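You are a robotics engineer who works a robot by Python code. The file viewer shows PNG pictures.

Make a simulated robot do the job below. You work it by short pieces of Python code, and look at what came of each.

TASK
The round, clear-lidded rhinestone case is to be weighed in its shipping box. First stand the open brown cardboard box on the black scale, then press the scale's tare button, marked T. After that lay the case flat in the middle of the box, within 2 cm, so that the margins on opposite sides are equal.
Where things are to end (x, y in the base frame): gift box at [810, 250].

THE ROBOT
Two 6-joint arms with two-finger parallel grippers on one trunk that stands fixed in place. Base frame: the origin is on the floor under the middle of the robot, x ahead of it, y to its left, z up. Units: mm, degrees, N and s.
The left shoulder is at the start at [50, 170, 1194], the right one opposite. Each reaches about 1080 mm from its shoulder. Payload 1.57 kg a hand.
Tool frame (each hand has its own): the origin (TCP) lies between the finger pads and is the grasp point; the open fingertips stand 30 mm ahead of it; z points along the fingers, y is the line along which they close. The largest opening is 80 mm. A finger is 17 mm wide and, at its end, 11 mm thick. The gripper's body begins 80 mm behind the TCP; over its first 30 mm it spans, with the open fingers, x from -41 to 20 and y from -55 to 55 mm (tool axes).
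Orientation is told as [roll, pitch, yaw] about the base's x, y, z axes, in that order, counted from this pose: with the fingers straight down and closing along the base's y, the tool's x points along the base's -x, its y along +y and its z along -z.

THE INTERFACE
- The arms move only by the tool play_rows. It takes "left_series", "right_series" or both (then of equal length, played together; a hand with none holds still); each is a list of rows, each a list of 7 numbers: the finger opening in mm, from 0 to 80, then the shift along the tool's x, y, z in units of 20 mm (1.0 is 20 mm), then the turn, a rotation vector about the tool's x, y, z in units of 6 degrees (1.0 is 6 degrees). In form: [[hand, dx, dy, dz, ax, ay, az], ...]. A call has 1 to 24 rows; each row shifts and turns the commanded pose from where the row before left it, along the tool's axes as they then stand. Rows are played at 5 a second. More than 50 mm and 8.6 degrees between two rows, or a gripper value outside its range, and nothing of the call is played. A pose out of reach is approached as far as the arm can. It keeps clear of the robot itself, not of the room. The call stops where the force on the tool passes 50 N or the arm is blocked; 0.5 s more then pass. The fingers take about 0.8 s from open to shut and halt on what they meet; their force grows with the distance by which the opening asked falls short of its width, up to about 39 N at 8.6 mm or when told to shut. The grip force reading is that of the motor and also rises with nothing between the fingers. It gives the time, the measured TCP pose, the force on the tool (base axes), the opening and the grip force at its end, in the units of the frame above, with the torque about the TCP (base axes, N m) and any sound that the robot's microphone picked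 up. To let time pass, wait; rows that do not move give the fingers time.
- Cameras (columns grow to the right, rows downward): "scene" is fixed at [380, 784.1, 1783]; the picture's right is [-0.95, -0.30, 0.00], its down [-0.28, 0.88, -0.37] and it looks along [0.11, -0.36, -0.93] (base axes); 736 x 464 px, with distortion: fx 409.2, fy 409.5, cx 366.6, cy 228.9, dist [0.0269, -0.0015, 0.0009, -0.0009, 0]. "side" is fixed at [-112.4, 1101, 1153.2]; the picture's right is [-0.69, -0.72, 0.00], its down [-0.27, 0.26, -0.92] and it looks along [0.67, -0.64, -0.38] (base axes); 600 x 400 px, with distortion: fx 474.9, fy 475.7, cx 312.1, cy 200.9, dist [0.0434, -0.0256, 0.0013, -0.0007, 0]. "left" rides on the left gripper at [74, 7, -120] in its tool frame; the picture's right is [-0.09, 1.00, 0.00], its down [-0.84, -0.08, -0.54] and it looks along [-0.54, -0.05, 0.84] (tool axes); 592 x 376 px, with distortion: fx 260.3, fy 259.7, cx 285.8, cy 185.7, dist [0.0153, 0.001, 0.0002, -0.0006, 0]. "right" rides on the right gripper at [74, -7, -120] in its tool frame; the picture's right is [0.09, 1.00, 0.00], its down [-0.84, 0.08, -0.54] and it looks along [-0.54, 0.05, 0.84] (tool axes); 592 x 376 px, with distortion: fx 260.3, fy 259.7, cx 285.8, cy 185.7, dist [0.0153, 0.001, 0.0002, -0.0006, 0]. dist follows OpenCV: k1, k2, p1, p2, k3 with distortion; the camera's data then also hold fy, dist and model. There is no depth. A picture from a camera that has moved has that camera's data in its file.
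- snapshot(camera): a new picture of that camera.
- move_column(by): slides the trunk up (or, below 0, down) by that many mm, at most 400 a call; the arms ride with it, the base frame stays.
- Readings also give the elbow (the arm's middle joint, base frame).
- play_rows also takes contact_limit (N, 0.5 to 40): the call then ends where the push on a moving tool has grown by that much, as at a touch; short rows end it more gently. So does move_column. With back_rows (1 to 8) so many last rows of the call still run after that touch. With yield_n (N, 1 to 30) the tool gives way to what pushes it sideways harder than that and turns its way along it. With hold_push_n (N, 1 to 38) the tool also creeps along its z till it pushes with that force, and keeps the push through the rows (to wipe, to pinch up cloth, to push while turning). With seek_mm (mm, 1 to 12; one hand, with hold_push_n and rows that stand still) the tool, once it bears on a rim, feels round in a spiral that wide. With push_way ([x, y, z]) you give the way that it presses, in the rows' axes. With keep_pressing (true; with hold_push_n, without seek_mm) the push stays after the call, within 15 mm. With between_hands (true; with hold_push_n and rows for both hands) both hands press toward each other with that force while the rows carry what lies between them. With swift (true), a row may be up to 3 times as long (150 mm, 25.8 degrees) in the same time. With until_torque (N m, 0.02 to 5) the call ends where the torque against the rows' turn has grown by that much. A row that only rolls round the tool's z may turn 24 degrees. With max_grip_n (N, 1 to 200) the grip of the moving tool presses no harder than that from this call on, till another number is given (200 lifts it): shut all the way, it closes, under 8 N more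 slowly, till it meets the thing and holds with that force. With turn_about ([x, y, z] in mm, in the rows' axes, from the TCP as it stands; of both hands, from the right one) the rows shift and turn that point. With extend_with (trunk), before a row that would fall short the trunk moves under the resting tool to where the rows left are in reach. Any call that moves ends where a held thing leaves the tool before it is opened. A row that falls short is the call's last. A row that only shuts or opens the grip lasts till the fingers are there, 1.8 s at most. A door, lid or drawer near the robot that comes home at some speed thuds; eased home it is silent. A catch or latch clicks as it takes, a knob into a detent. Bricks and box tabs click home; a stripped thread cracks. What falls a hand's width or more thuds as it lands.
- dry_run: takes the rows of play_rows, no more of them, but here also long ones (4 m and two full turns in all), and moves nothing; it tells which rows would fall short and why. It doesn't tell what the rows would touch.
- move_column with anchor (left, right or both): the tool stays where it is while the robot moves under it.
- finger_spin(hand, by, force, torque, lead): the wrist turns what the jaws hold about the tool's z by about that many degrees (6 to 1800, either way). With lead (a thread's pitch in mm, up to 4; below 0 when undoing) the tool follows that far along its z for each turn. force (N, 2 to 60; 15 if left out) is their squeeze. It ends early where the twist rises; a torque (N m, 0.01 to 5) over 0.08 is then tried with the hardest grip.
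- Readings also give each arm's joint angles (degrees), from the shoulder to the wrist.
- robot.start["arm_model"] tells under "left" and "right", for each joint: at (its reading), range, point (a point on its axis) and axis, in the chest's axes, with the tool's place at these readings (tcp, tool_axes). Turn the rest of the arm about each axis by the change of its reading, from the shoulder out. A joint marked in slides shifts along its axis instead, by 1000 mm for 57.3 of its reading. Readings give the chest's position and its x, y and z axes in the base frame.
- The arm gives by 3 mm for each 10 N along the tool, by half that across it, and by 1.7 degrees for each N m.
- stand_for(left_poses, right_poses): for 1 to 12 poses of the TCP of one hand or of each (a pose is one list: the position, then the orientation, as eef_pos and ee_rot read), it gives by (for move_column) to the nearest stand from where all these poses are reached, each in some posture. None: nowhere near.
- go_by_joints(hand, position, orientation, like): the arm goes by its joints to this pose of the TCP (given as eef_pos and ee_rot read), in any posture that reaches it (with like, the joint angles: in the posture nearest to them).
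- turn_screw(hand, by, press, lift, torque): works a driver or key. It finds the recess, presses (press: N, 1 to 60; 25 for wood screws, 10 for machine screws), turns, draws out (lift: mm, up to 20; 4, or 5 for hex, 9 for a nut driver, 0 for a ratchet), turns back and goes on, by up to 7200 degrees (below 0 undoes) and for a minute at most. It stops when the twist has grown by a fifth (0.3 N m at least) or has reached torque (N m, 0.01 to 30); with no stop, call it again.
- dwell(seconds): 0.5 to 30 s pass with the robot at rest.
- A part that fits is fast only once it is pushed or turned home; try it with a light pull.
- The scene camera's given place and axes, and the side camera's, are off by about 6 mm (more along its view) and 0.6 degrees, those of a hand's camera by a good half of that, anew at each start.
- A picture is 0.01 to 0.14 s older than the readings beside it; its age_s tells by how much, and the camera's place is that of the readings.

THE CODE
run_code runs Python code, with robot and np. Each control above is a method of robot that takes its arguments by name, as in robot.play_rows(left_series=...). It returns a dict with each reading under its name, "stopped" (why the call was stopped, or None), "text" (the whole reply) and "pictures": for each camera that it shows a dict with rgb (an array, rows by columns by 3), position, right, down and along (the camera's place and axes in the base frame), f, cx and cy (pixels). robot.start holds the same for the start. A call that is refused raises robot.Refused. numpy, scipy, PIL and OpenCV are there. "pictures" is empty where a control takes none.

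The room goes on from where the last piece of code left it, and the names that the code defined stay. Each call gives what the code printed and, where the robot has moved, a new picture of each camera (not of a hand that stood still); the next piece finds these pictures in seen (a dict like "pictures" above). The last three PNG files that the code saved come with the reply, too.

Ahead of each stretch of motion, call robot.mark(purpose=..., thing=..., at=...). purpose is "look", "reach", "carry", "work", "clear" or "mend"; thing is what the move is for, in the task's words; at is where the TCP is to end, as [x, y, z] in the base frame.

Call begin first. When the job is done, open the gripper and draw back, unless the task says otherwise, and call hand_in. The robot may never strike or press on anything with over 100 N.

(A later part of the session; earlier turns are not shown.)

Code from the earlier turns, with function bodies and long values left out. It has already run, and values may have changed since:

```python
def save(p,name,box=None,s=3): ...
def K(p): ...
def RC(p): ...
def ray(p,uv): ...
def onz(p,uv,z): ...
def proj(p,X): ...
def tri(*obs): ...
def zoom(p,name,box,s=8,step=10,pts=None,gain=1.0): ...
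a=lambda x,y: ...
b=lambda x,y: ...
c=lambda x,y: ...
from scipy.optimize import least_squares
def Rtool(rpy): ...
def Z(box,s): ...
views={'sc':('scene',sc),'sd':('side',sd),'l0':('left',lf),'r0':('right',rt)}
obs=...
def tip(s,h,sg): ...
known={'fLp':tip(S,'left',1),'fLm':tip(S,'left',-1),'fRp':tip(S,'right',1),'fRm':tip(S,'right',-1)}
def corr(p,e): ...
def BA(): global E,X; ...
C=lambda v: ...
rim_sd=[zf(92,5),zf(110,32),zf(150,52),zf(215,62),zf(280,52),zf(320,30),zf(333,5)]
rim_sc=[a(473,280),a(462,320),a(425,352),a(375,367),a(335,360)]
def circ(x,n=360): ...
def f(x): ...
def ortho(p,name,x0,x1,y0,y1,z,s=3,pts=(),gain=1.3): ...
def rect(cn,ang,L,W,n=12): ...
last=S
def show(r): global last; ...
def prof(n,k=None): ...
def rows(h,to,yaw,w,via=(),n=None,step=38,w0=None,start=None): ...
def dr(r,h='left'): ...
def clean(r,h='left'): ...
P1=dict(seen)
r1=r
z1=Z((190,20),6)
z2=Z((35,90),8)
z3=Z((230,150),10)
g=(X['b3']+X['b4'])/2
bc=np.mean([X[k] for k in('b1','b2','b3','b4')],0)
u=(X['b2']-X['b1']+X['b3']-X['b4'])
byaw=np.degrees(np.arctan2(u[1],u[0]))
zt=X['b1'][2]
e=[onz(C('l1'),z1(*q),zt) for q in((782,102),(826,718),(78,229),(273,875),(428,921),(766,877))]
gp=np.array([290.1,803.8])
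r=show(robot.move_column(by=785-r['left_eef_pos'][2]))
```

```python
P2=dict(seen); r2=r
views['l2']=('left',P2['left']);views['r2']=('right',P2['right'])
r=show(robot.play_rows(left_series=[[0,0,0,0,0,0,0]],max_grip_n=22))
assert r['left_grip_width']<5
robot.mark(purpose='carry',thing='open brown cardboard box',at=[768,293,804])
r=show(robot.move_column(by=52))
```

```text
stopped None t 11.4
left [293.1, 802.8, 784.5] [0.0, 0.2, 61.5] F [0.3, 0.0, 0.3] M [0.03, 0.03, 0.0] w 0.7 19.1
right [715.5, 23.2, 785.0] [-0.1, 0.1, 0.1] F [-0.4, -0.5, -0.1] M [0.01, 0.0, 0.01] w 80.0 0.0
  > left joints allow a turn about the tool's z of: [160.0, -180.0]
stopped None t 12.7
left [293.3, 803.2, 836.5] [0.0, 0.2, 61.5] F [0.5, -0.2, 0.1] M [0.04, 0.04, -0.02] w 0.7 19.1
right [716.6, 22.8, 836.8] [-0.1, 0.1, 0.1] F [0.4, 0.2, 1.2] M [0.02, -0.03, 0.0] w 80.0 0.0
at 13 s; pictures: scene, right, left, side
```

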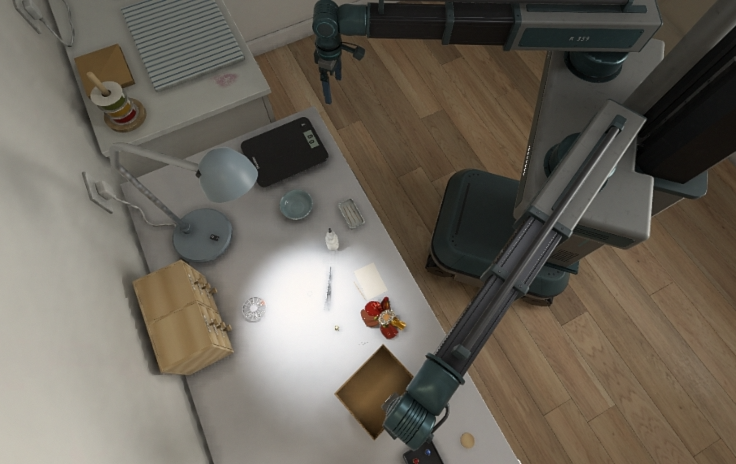

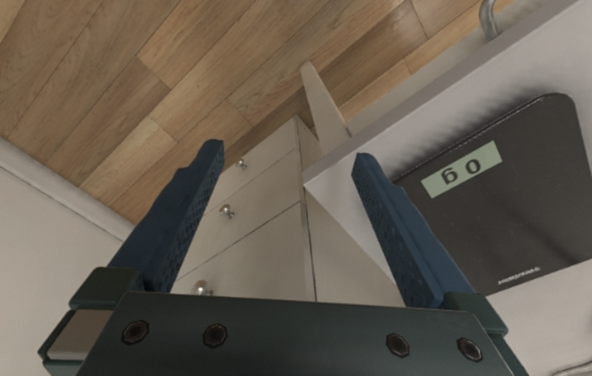

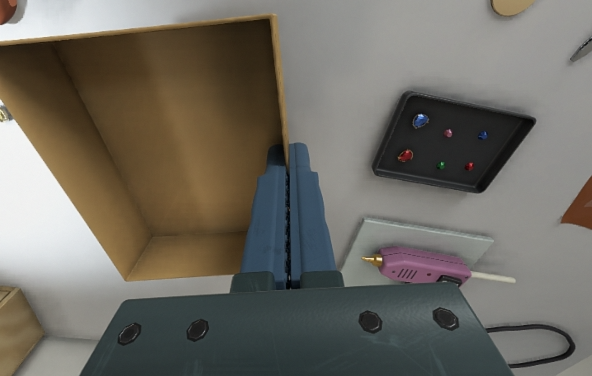

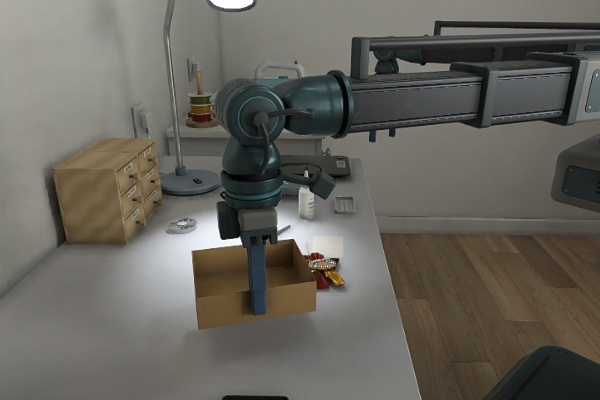

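```python
P3=dict(seen); r3=r
views['l3']=('left',P3['left']);views['sc3']=('scene',P3['scene']);views['sd3']=('side',P3['side'])
print([onz(C('l2'),q,786) for q in((284,12),(129,279),(302,269))])
print([onz(C('l3'),q,838) for q in((276,14),(126,281))])
print(tri((C('sc3'),(383.5,345)),(C('sd3'),(293.5,238.5))),tri((C('sc3'),(335,393.5)),(C('sd3'),(191.5,250.5))))
tcp=np.array(r['left_eef_pos'][:2]); y0=r['left_ee_rot'][2]
def R2(a): a=np.radians(a); return np.array([[np.cos(a),-np.sin(a)],[np.sin(a),np.cos(a)]])
cen=(onz(C('l3'),(276,14),838)+onz(C('l3'),(126,281),838))[:2]/2
off=R2(y0).T@(cen-tcp); print('centre',cen,'off',off)
sy=np.degrees(np.arctan2(*((X['d3']-X['d2'])+(X['d4']-X['d1']))[1::-1]))-90; print('scale yaw',sy)
dest=np.array([811,249])-R2(sy)@off; print(dest)
def trace(rr,h='left'):
    p=np.array(last[h+'_eef_pos'],float);y=last[h+'_ee_rot'][2];out=[(p[:2].copy(),y)]
    for q in rr:
        p=p+Rtool([0,0,y])@np.array(q[1:4])*20;y-=q[6]*6;out.append((p[:2].copy(),y))
    return out
obst={'bottle':([[570,461]],17),'drawers':(np.linspace([712,794],[859,645],20),22),'pole':([[956,540]],15),'lampbase':([[905,548]],76)}
for via in ([(490,715),(670,545)],[(500,720),(685,550)],[(480,715),(660,565),(735,420)]):
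    rr=rows('left',dest,sy,0,via=via,n=24);tr=trace(rr)
    print(via,{k:round(min(np.linalg.norm(rect(p+R2(y)@off,y,148,123)[:,None]-np.array(v[0])[None],axis=2).min() for p,y in tr)-v[1]) for k,v in obst.items()},np.abs(np.array(rr)[:,1:3]).max())
```

```text
[array([252.4, 741.1, 786. ]), array([429.3, 809.6, 786. ]), array([323.8, 868.2, 786. ])]
[array([255.9, 739.8, 838. ]), array([434.1, 809.6, 838. ])]
(array([363.4, 681.8, 838.8]), [0.2, 0.3]) (array([434.7, 810. , 838.1]), [0.2, 0.2])
centre [345.  774.7] off [ -0.4 -59. ]
scale yaw 44.844361351660325
[769.7 291.1]
[(490, 715), (670, 545)] {'bottle': 43, 'drawers': 81, 'pole': 120, 'lampbase': 18} 1.8080026613701392
[(500, 720), (685, 550)] {'bottle': 58, 'drawers': 67, 'pole': 106, 'lampbase': 4} 1.8360776784648265
[(480, 715), (660, 565), (735, 420)] {'bottle': 46, 'drawers': 82, 'pole': 116, 'lampbase': 14} 1.8093518589526956
at 13 s; pictures: none, as the robot has not moved
```

```python
def clean(r,h='left'):
    r=np.array(r); wgt=np.linalg.norm(r[:,1:3],axis=1)+1e-9; wgt/=wgt.sum()
    ds=np.arange(-4,4.01,.5); ok=[]
    def mk(dz): q=r.copy(); q[:,3]+=dz/20*wgt; return q
    ok=np.array([dr(mk(dz),h).startswith('every') for dz in ds])
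    print('ok dz',ds[ok])
    if not ok.any(): raise RuntimeError(dr(r,h))
    sc_=np.convolve(ok*1.,[1,2,3,4,3,2,1],'same')*ok-1e-3*abs(ds)
    dz=ds[np.argmax(sc_)]; print('dz',dz,'rows',len(r)); return mk(dz).tolist()
dest=np.array([769,291.5])
rr=clean(rows('left',dest,44.85,0,via=[(493,717),(674,547)],n=24))
r=show(robot.play_rows(left_series=rr))
```

```text
ok dz [1.5 2.  2.5 3. ]
dz 2.0 rows 24
stopped None t 16.4
left [699.9, 493.9, 837.3] [0.0, -0.2, 49.6] F [0.3, -0.9, -0.3] M [0.0, 0.02, -0.01] w 0.7 19.2
right [716.4, 23.2, 837.1] [-0.1, 0.1, 0.1] F [0.0, 0.1, -0.1] M [0.01, -0.03, 0.0] w 80.0 0.1
  > left hand out of reach, approached as far as the arm can: row 17 (row 17: the arm can't take that pose from this posture; short by 24.0 mm and 1.0 degrees)
  > left joints allow a turn about the tool's z of: [190.0, -150.0]
at 16 s; pictures: scene, left, side
```

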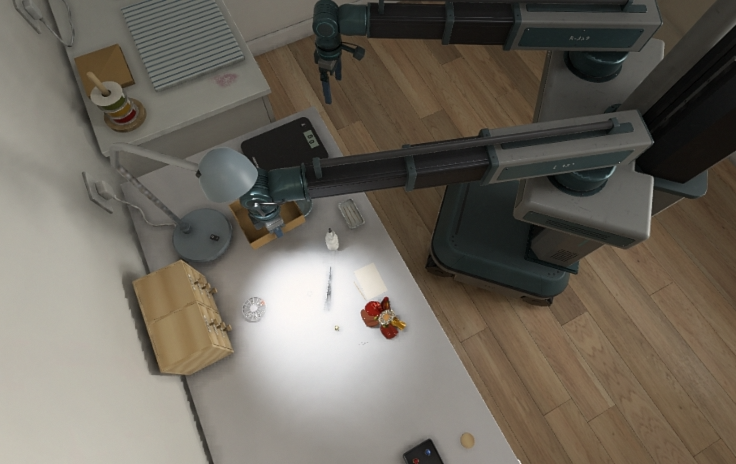

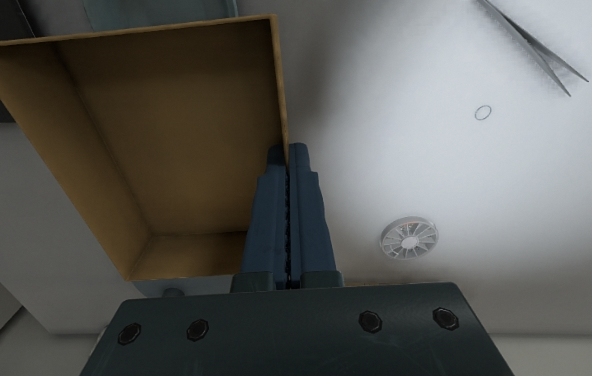

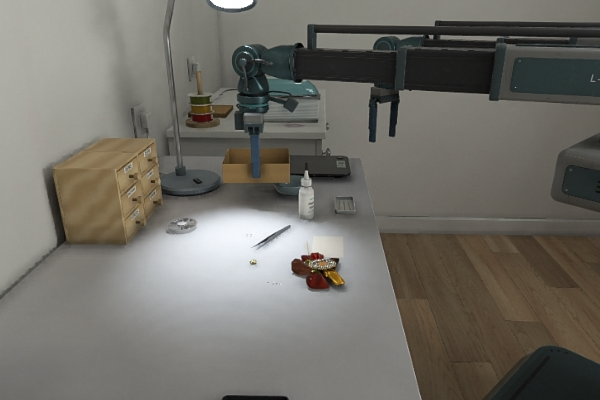

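```python
P4=dict(seen); r4=r; views['l4']=('left',P4['left'])
rr=clean(rows('left',dest,44.85,0))
r=show(robot.play_rows(left_series=rr))
```

```text
ok dz [-0.5  0.   0.5  1.   1.5  2.   2.5  3.   3.5]
dz 1.0 rows 8
stopped None t 18.6
left [771.1, 291.7, 837.5] [-0.3, 0.0, 44.9] F [-0.6, -0.1, -1.4] M [0.0, 0.01, -0.02] w 0.7 18.8
right [716.5, 22.8, 837.0] [-0.1, 0.1, 0.1] F [1.2, 0.8, -0.3] M [0.05, -0.02, 0.01] w 80.0 0.1
  > left joints allow a turn about the tool's z of: [200.0, -130.0]
at 19 s; pictures: scene, left, side
```

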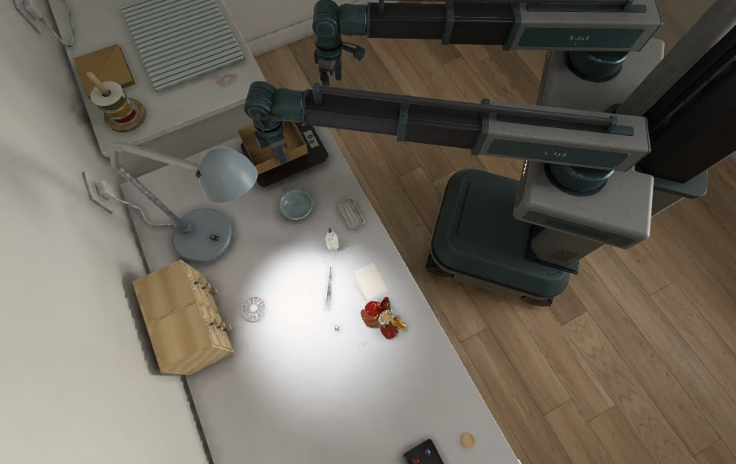

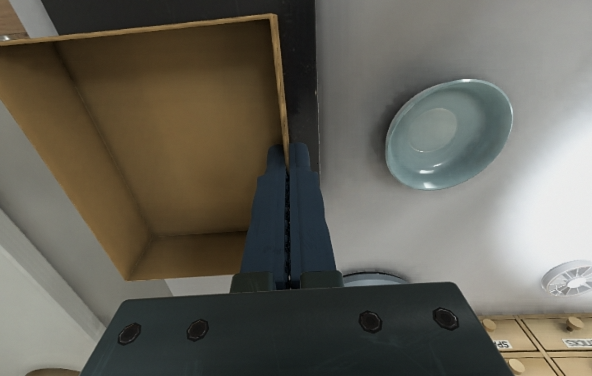

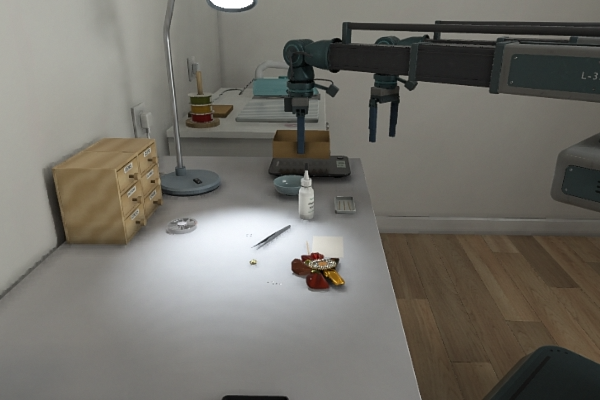

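```python
P5=dict(seen); views['l5']=('left',P5['left'])
r=show(robot.move_column(by=-34.5,contact_limit=4))
```

```text
stopped the force on the tool changed by as much as was asked; the commanded pose is now the measured one t 21.6
left [771.9, 292.5, 802.9] [-0.4, 0.2, 45.0] F [-0.5, 0.1, 1.6] M [-0.04, 0.05, -0.03] w 0.7 19.5
right [715.2, 22.9, 802.2] [0.0, 0.1, 0.1] F [0.3, -0.4, 0.0] M [0.0, 0.0, 0.03] w 80.0 0.1
  > stopped: the force on the tool changed by as much as was asked; the commanded pose is now the measured one
at 22 s; pictures: scene, right, left, side
```

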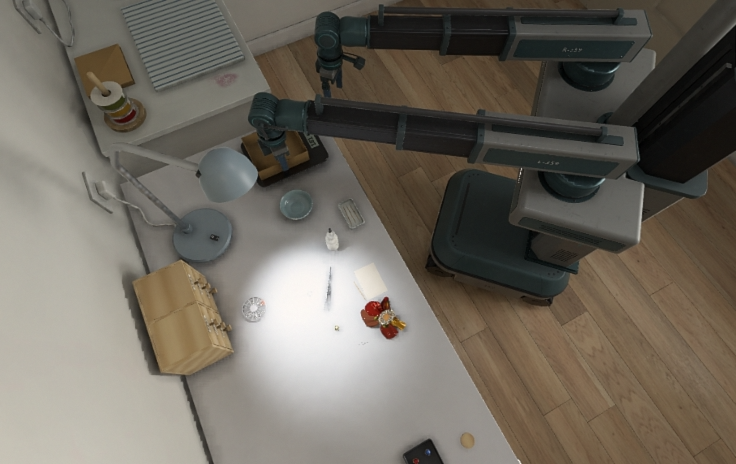

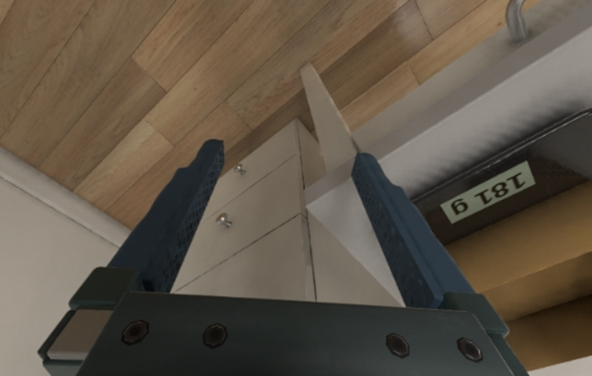

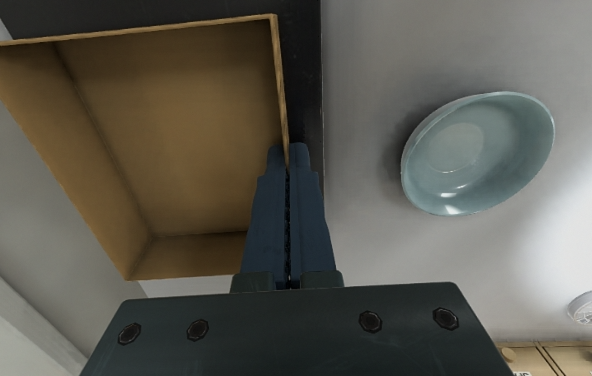

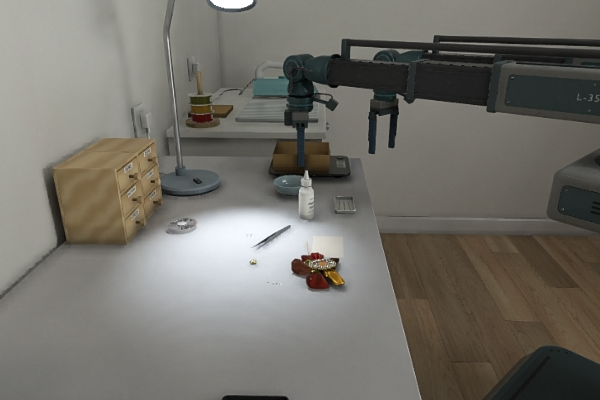

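```python
robot.mark(purpose='clear',thing='open brown cardboard box',at=[772,292.5,852])
r=show(robot.play_rows(left_series=[[26,0,0,0,0,0,0]]))
r=show(robot.move_column(by=49))
```

```text
stopped None t 22.4
left [771.6, 292.5, 802.8] [-0.4, 0.2, 45.0] F [-0.1, -1.0, -0.1] M [0.0, -0.02, -0.03] w 25.7 0.0
right [715.3, 22.9, 802.1] [-0.1, 0.1, 0.1] F [-0.5, -0.8, -0.5] M [-0.01, 0.01, -0.01] w 80.0 0.0
  > left joints allow a turn about the tool's z of: [200.0, -130.0]
stopped None t 23.6
left [772.1, 292.7, 851.5] [-0.4, 0.2, 45.0] F [0.3, -0.2, 0.6] M [-0.02, -0.01, 0.01] w 25.7 0.0
right [714.8, 23.4, 851.1] [-0.1, 0.1, 0.1] F [-0.2, -0.1, -0.3] M [-0.05, -0.01, 0.01] w 80.0 0.0
at 24 s; pictures: scene, right, left, side
```

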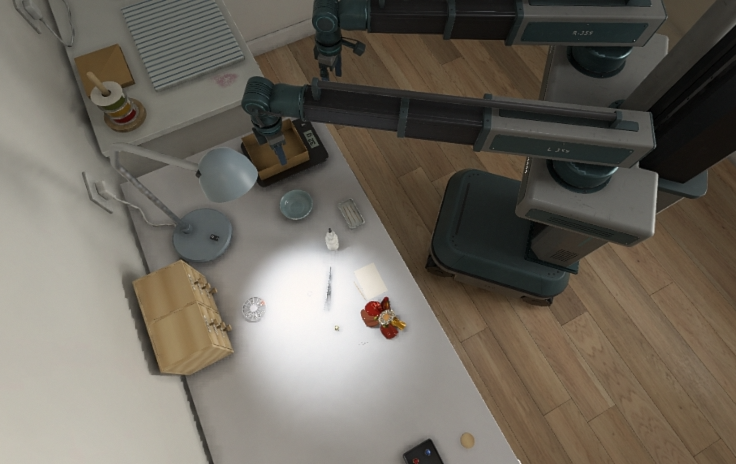

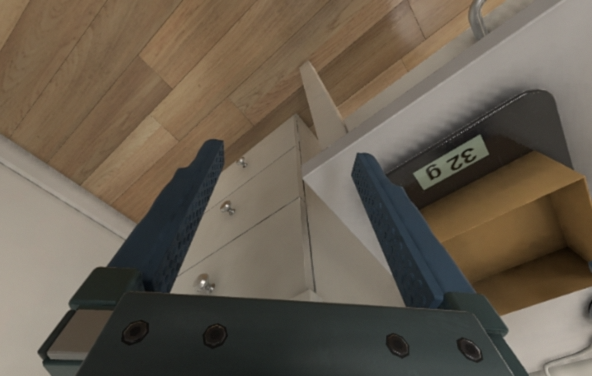

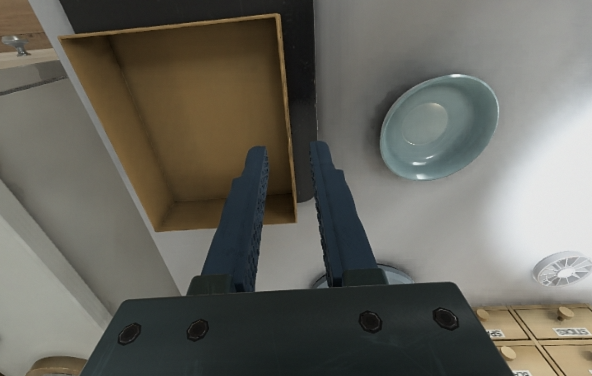

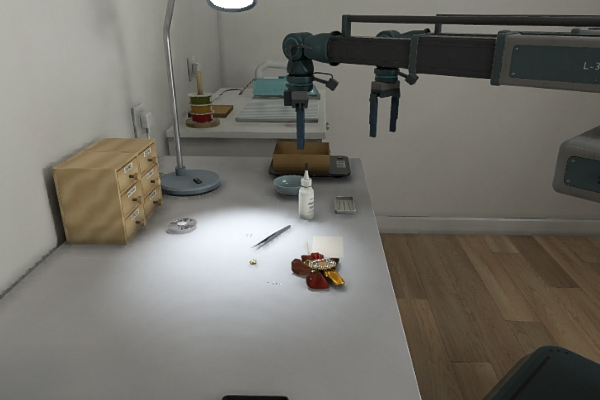

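```python
P6=dict(seen); r6=r
views['l6']=('left',P6['left']);views['r6']=('right',P6['right']);views['sd6']=('side',P6['side']);views['sc6']=('scene',P6['scene'])
cs=np.array([onz(C('l6'),q,804.5) for q in((58,37.5),(279.5,14),(296,222),(156,231))]);print(cs,cs.mean(0))
sh=np.array([50,170,0.]);dv=np.array([722,122.7,0]);nv=np.array([-dv[1],dv[0],0]);
for nm,q in(('rod',(343,15)),('wrist',(296,33)),('ring',(324,33))):
    o_,d_=ray(C('sd6'),q);p=o_+d_*((sh-o_)@nv)/(d_@nv);print(nm,p,np.linalg.norm((p-sh)[:2]).round(),np.linalg.norm(dv).round())
def f(x):
    r=[]
    for v,pp in(('sd',rim_sd),('sc',rim_sc)):
        q=proj(C(v),circ(x,3000)); r+=[np.min(np.linalg.norm(q-u,axis=1)) for u in pp]
    return r
o=least_squares(f,[690,540,1165,44,.27,.37],diff_step=1e-4,x_scale=[1,1,1,1,.01,.01]);rim=circ(o.x,13);print(np.c_[rim,np.linalg.norm((rim-sh)[:,:2],axis=1)])
zoom(P4['left'],'a.png',(365,200,455,275),10,pts=proj(C('l4'),[X['case']]))
zoom(P6['left'],'b.png',(520,235,592,300),10,pts=proj(C('l6'),[X['case']]))
zoom(P6['right'],'c.png',(290,80,592,310),4,pts=proj(C('r6'),[X[k] for k in('d1','d2','d3','d4','T','tc')]+list(cs)),gain=1.4)
```

```text
[[804.6 154.7 804.5]
 [717.1 241.9 804.5]
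 [821.5 343.7 804.5]
 [906.8 258.1 804.5]] [812.5 249.6 804.5]
rod [ 653.1  272.5 1141.1] 612.0 732.0
wrist [ 783.4  294.6 1099.6] 744.0 732.0
ring [ 702.8  280.9 1102.4] 662.0 732.0
[[ 730.4  542.8 1150.7  775.9]
 [ 726.   564.  1158.5  782.4]
 [ 711.6  578.9 1168.6  777.8]
 [ 691.2  583.5 1178.   763. ]
 [ 670.2  576.7 1184.5  741.7]
 [ 654.3  560.2 1186.1  719.3]
 [ 647.6  538.5 1182.5  702.1]
 [ 652.1  517.4 1174.6  695.1]
 [ 666.5  502.5 1164.6  700.4]
 [ 686.9  497.8 1155.1  716.3]
 [ 707.9  504.7 1148.7  738.1]
 [ 723.8  521.1 1147.1  759.8]
 [ 730.4  542.8 1150.7  775.9]]
at 24 s; pictures: a.png, b.png, c.png
```

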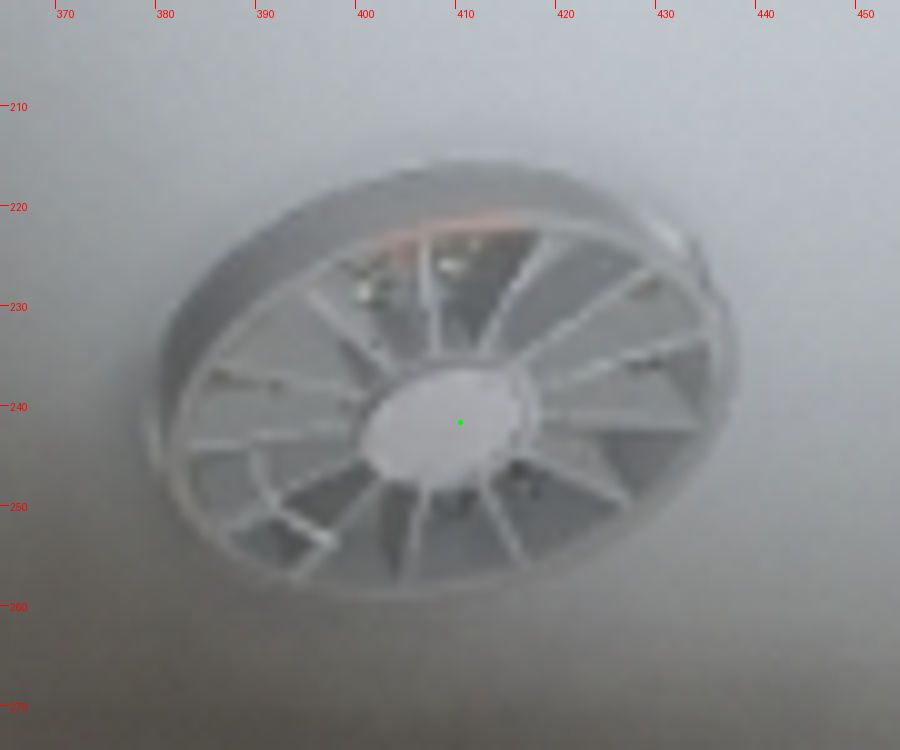

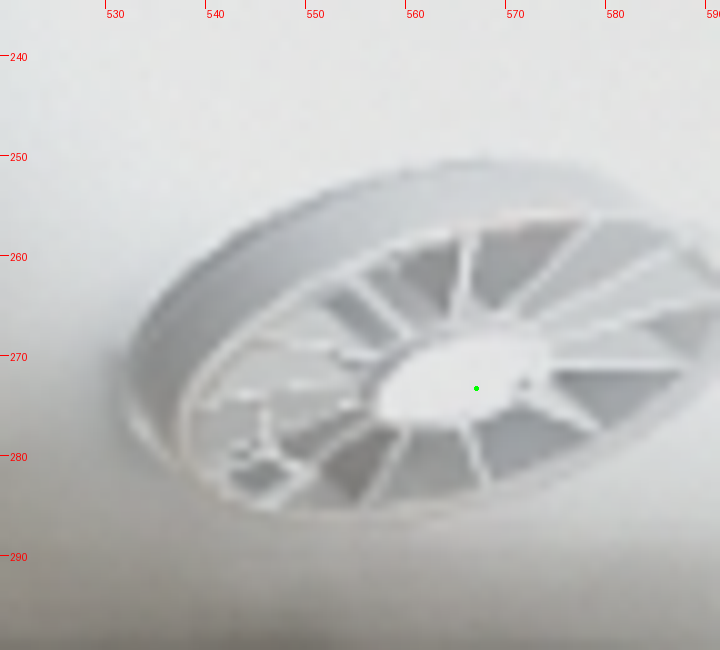

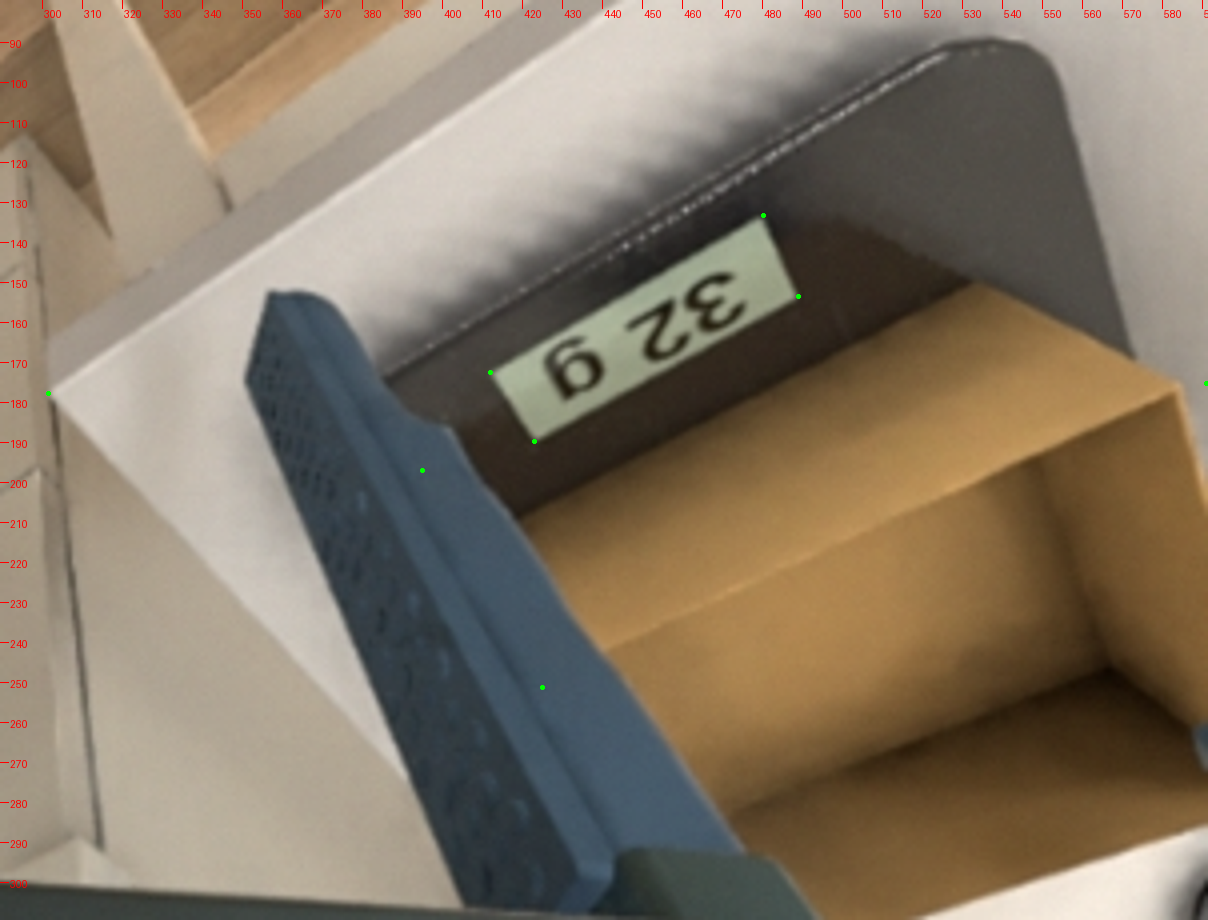

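```python
z4=Z((365,200),10);z6=Z((520,235),10);zr6=Z((290,80),4)
obs['case']['l4']=z4(441,426);obs['case']['l6']=z6(461,382)
obs['d1']['r6']=zr6(491,373);obs['d2']['r6']=zr6(536,440);obs['d3']['r6']=zr6(797,295);obs['d4']['r6']=zr6(762,216)
obs['B4']={'l6':(279.5,14),'r6':zr6(1181,387)}
import io,contextlib
with contextlib.redirect_stdout(io.StringIO()): BA()
print(E,X['case'],X['T'],X['tc'],X['B4'])
pp=np.array([onz(C('l4'),z4(*q),X['case'][2]-1)[:2] for q in((165,460),(230,335),(380,232),(520,210),(680,255),(740,345),(700,450),(560,565),(380,600),(230,560))])
o=least_squares(lambda x:np.linalg.norm(pp-x[:2],axis=1)-x[2],[702,684,30]);print('case circle',o.x,o.fun)
cc=(o.x[:2]+X['case'][:2])/2
L=clean(rows('left',cc,45,80,via=[(708,500)],n=13))
Rr=clean(rows('right',X['T'],45,0,n=10),'right')
Rr=[[0,0,0,0,0,0,0]]*3+Rr
t=robot.dry_run(left_series=L,right_series=Rr)['text'];print(t)
assert t.startswith('every') and np.linalg.norm(cc-[702,684])<6
robot.mark(purpose='reach',thing="scale's tare button, marked T",at=[float(X['T'][0]),float(X['T'][1]),797])
r=show(robot.play_rows(left_series=L,right_series=Rr))
```

```text
{'scene': array([-0.5, -0.9, -8.4,  0.4, -0.5,  0.1]), 'side': array([-1.8, -3.5, -2.1, -0.3, -0.1,  0.5]), 'left': array([-1.3,  1. ,  0.3,  0. ,  0.3, -0.1]), 'right': array([-2.3, -2.1,  0.5,  0. , -0. ,  0.3])} [703.2 682.4 749.7] [776.5 133.2 761.6] [776.3  42.5 739.6] [717.7 240.6 802.3]
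case circle [703.1 683.5  29.9] [ 0.6 -0.8  0.3 -0.  -0.   0.5 -0.5  0.2 -0.2  0.1]
ok dz [-4.  -3.5 -3.  -2.5 -2.  -1.5 -1.  -0.5]
dz -2.0 rows 13
ok dz [-3.  -2.5 -2.  -1.5 -1.  -0.5  0.   0.5  1.   1.5]
dz 0.0 rows 10
every row is in reach
stopped None t 26.7
left [702.4, 683.7, 851.0] [-0.5, 0.0, 45.1] F [-0.2, -0.4, 0.3] M [0.03, 0.01, 0.01] w 80.0 0.1
right [777.0, 133.2, 850.5] [-0.2, 0.0, 44.9] F [0.3, 0.1, 0.4] M [-0.01, 0.01, -0.01] w 0.0 19.8
  > left joints allow a turn about the tool's z of: [180.0, -160.0]
  > right joints allow a turn about the tool's z of: [190.0, -150.0]
at 27 s; pictures: scene, right, left, side
```

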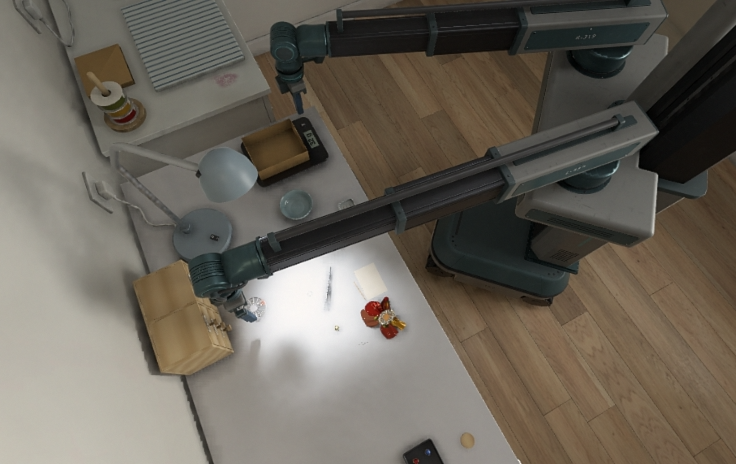

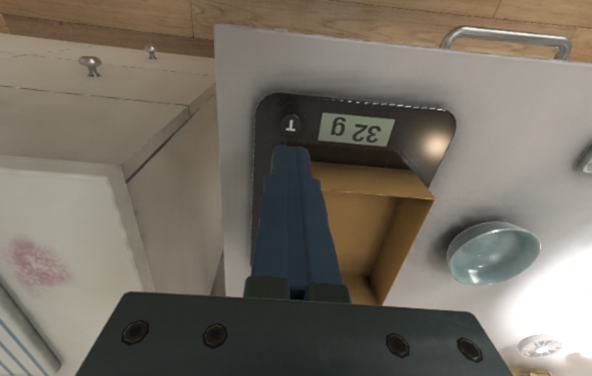

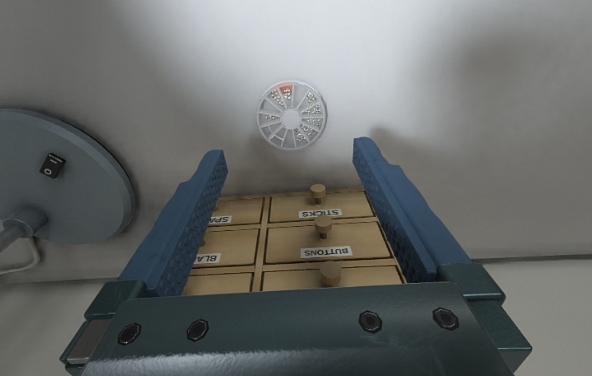

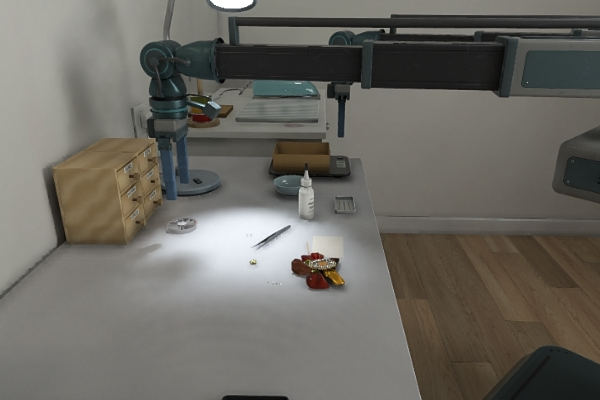

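```python
P7=dict(seen); r7=r
views['l7']=('left',P7['left']);views['r7']=('right',P7['right'])
print('T',onz(C('r7'),(291,125),761.5),'tip',tip(r,'right',0))
print('case',onz(C('l7'),(291,119),750.5),'tip',tip(r,'left',0))
for q,qs in(((318,189),b(428,665)),((323,222),b(417,597)),((331,272),b(405,529))):
    p,e_=tri((C('l7'),q),(C('sd'),qs));print(p,e_,Rtool(r['left_ee_rot']).T@(p-r['left_eef_pos']))
zoom(P7['right'],'a.png',(250,95,340,175),8,pts=proj(C('r7'),[[*tip(r,'right',0)[:2],761.5],tip(r,'right',0)]),gain=1.5)
zoom(P7['left'],'b.png',(240,65,340,165),8,pts=proj(C('l7'),[[*tip(r,'left',0)[:2],750.5]]))
```

```text
T [776.  132.5 761.5] tip [777.1 133.1 820.5]
case [702.6 684.1 750.5] tip [702.6 683.5 821. ]
[736.1 746.4 762.4] [0.9, 0.4] [-68.2  21.1  88.5]
[737.  746.8 809.9] [1.6, 0.7] [-69.2  20.4  40.9]
[738.5 748.4 856.6] [1.0, 0.3] [-71.3  20.1  -5.7]
at 27 s; pictures: a.png, b.png
```

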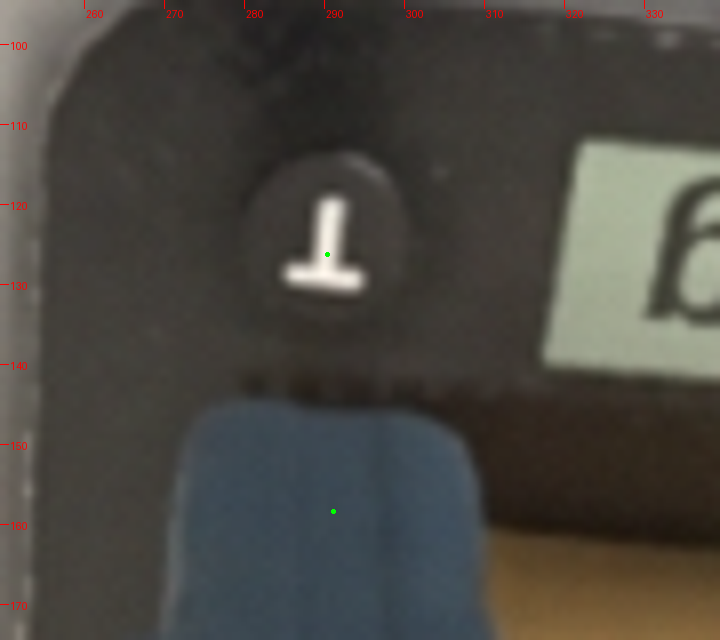

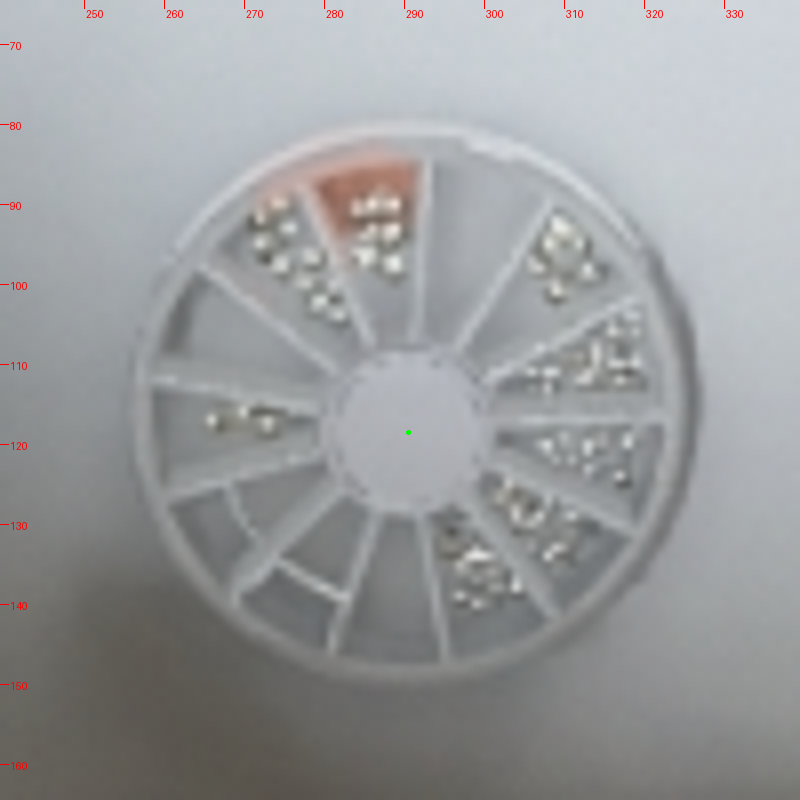

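```python
r=show(robot.move_column(by=-52))
robot.mark(purpose='work',thing="scale's tare button, marked T",at=[777,133,789])
r=show(robot.move_column(by=-12,contact_limit=6))
robot.mark(purpose='clear',thing="scale's tare button, marked T",at=[777,133,800])
r=show(robot.move_column(by=11))
```

```text
stopped None t 27.7
left [702.5, 682.0, 798.1] [-0.5, 0.0, 45.1] F [-0.7, -0.6, 0.3] M [-0.02, -0.02, 0.04] w 80.0 0.1
right [777.7, 134.5, 798.2] [-0.2, 0.0, 44.8] F [-0.2, 0.5, 0.2] M [-0.02, 0.0, -0.01] w 0.0 19.5
stopped the force on the tool changed by as much as was asked; the commanded pose is now the measured one t 29.3
left [703.8, 681.6, 788.2] [-0.6, -0.1, 45.1] F [0.2, 0.0, 0.6] M [0.0, -0.02, 0.0] w 80.0 0.0
right [778.5, 133.3, 787.3] [-0.2, -0.1, 44.9] F [0.9, 1.2, 11.1] M [0.01, -0.02, 0.02] w 0.0 19.3
  > heard: click
  > stopped: the force on the tool changed by as much as was asked; the commanded pose is now the measured one
stopped None t 30.1
left [703.3, 681.2, 799.2] [-0.5, 0.0, 45.1] F [0.3, -0.2, 0.2] M [-0.03, -0.01, 0.0] w 80.0 0.1
right [777.8, 133.5, 799.4] [-0.1, 0.0, 44.8] F [-0.1, 0.2, 0.7] M [0.0, 0.04, 0.02] w 0.0 19.4
at 30 s; pictures: scene, right, left, side
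```

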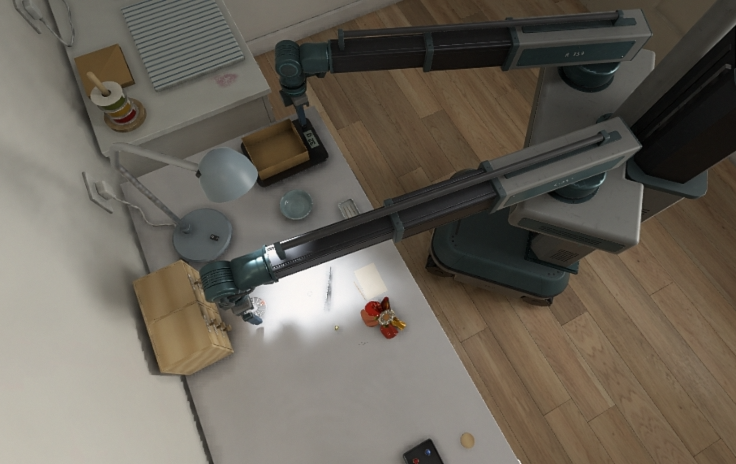

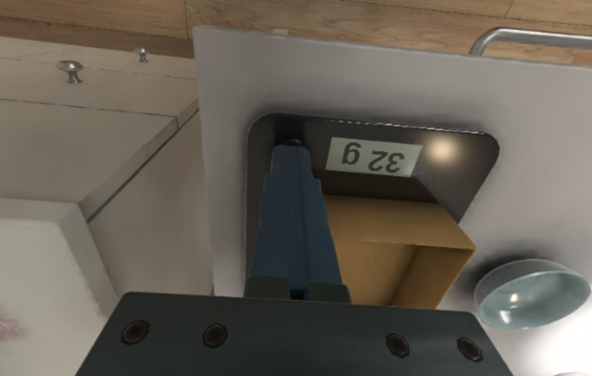

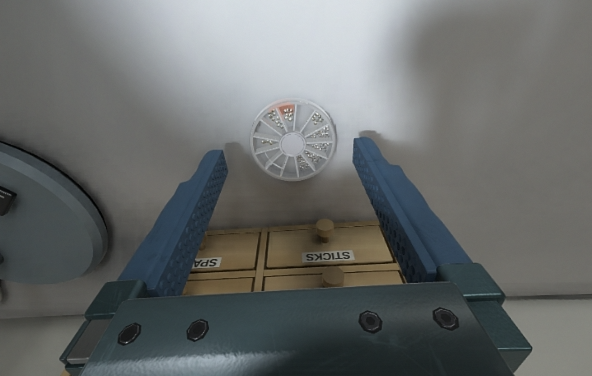

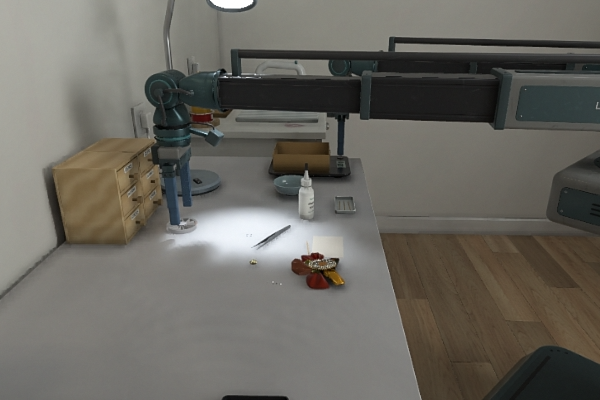

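```python
r=show(robot.dwell(seconds=1.0))
p=robot.snapshot(camera='right')['pictures']['right']; save(p,'a.png',(240,100,510,260),3)
```

```text
stopped None t 31.1
left [703.2, 681.2, 799.3] [-0.5, 0.0, 45.1] F [-0.3, -0.1, 0.4] M [0.0, -0.02, 0.01] w 80.0 0.0
right [777.7, 133.6, 799.4] [-0.3, 0.0, 44.9] F [-0.2, -0.6, 0.1] M [0.01, 0.02, 0.01] w 0.0 19.8
at 31 s; pictures: scene, side, a.png
```

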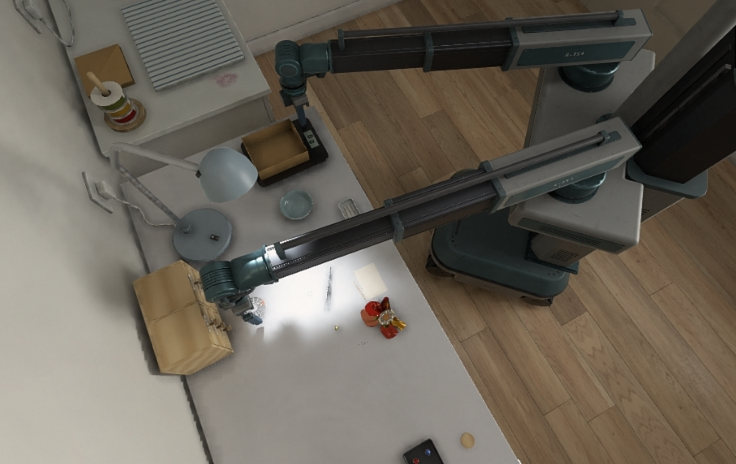

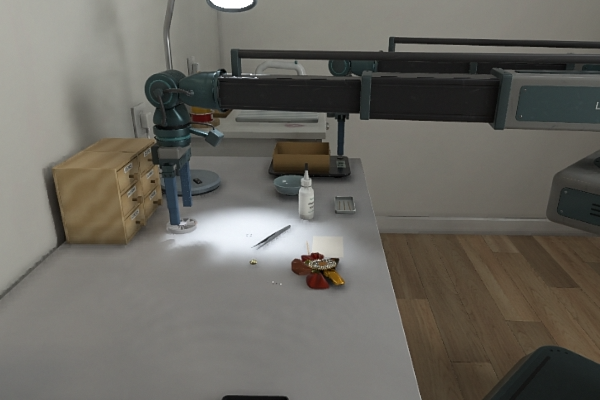

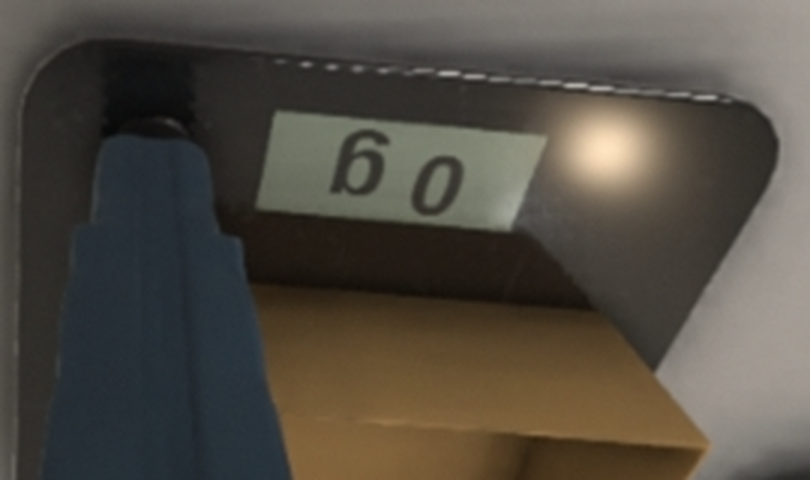

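```python
robot.mark(purpose='clear',thing="scale's tare button, marked T",at=[700,45,799])
Rr=clean(rows('right',(700,45),45,0,n=6),'right')
for q in Rr[2:]: q[0]=80
r=show(robot.play_rows(right_series=Rr))
assert np.linalg.norm(np.array(r['right_eef_pos'][:2])-[700,45])<12
robot.mark(purpose='reach',thing='round, clear-lidded rhinestone case',at=[703,682,771])
r=show(robot.move_column(by=771-r['left_eef_pos'][2],contact_limit=4))
```

```text
ok dz [-3.5 -3.  -2.5 -2.  -1.5 -1.  -0.5  0.   0.5  1.   1.5]
dz 0.0 rows 6
stopped None t 32.9
left [703.2, 681.2, 799.5] [-0.5, 0.0, 45.1] F [0.5, 0.5, 0.1] M [-0.02, -0.02, 0.03] w 80.0 0.1
right [698.7, 45.9, 798.7] [-0.2, 0.0, 44.8] F [-0.3, -0.5, 0.2] M [0.01, 0.01, 0.0] w 79.8 0.1
  > right joints allow a turn about the tool's z of: [0.0, 0.0]
stopped the force on the tool changed by as much as was asked; the commanded pose is now the measured one t 35.7
left [703.4, 682.5, 771.0] [-0.5, 0.0, 45.1] F [0.2, -0.2, 1.0] M [0.03, 0.02, 0.0] w 80.0 0.0
right [699.1, 45.8, 771.6] [-0.2, 0.0, 44.8] F [-0.5, -0.8, 0.8] M [0.01, -0.01, -0.01] w 79.8 0.0
  > stopped: the force on the tool changed by as much as was asked; the commanded pose is now the measured one
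at 36 s; pictures: scene, right, left, side
```

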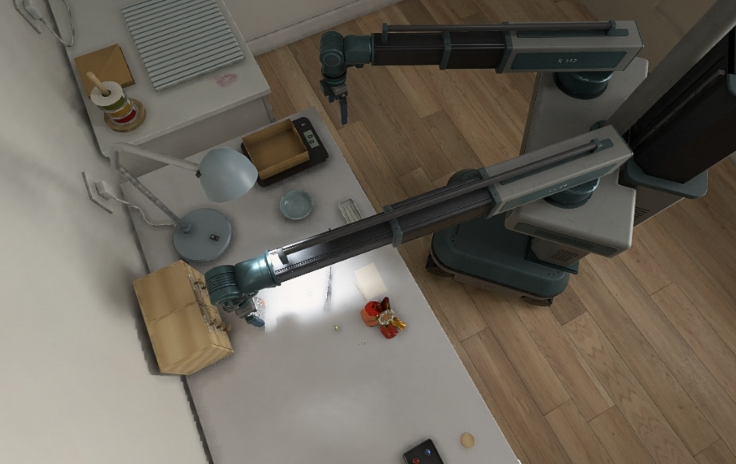

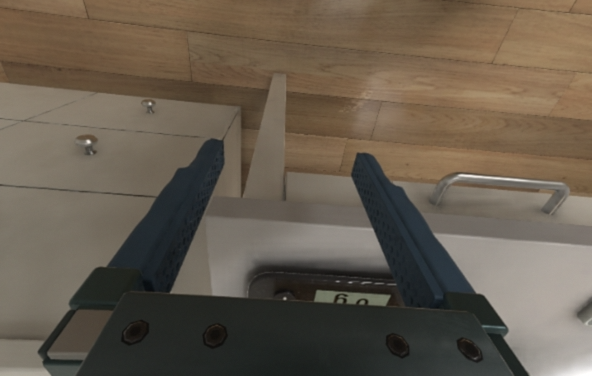

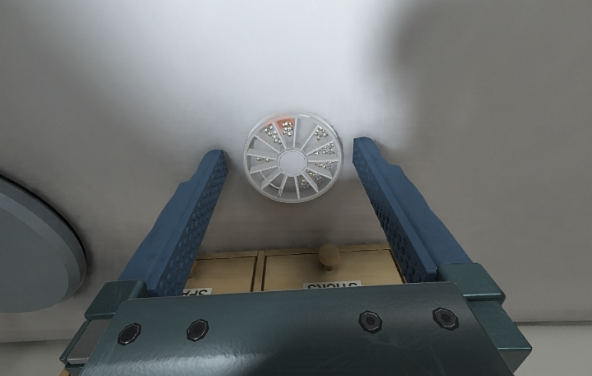

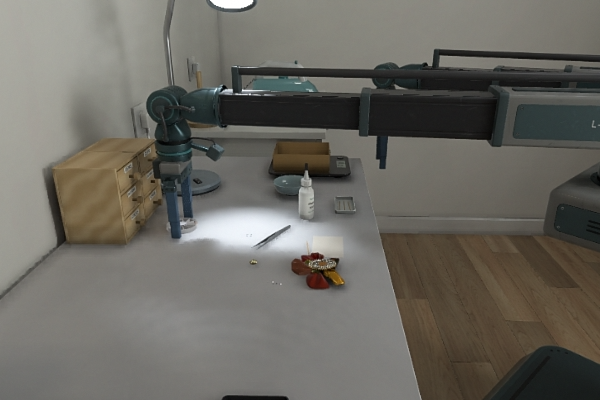

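```python
r=show(robot.play_rows(left_series=[[0,0,0,0,0,0,0]],max_grip_n=12))
assert 52<r['left_grip_width']<66
zg_=r['left_eef_pos'][2]
robot.mark(purpose='carry',thing='round, clear-lidded rhinestone case',at=[813,249,792])
r=show(robot.move_column(by=80))
```

```text
stopped None t 37.6
left [703.0, 682.8, 770.9] [-0.4, -0.2, 45.0] F [0.7, 0.6, 3.9] M [0.09, 0.12, 0.0] w 60.9 11.0
right [699.0, 45.7, 771.4] [-0.2, 0.0, 44.8] F [0.4, 0.4, -0.7] M [0.02, -0.02, 0.0] w 79.8 0.2
  > left joints allow a turn about the tool's z of: [180.0, -160.0]
stopped None t 39.1
left [703.5, 681.7, 850.6] [-0.5, -0.2, 45.0] F [0.3, 0.8, -0.8] M [0.0, 0.02, 0.01] w 60.3 10.7
right [699.9, 45.0, 850.8] [-0.2, 0.1, 44.8] F [-0.9, -0.6, -0.3] M [0.02, -0.02, 0.02] w 79.8 0.1
at 39 s; pictures: scene, right, left, side
```

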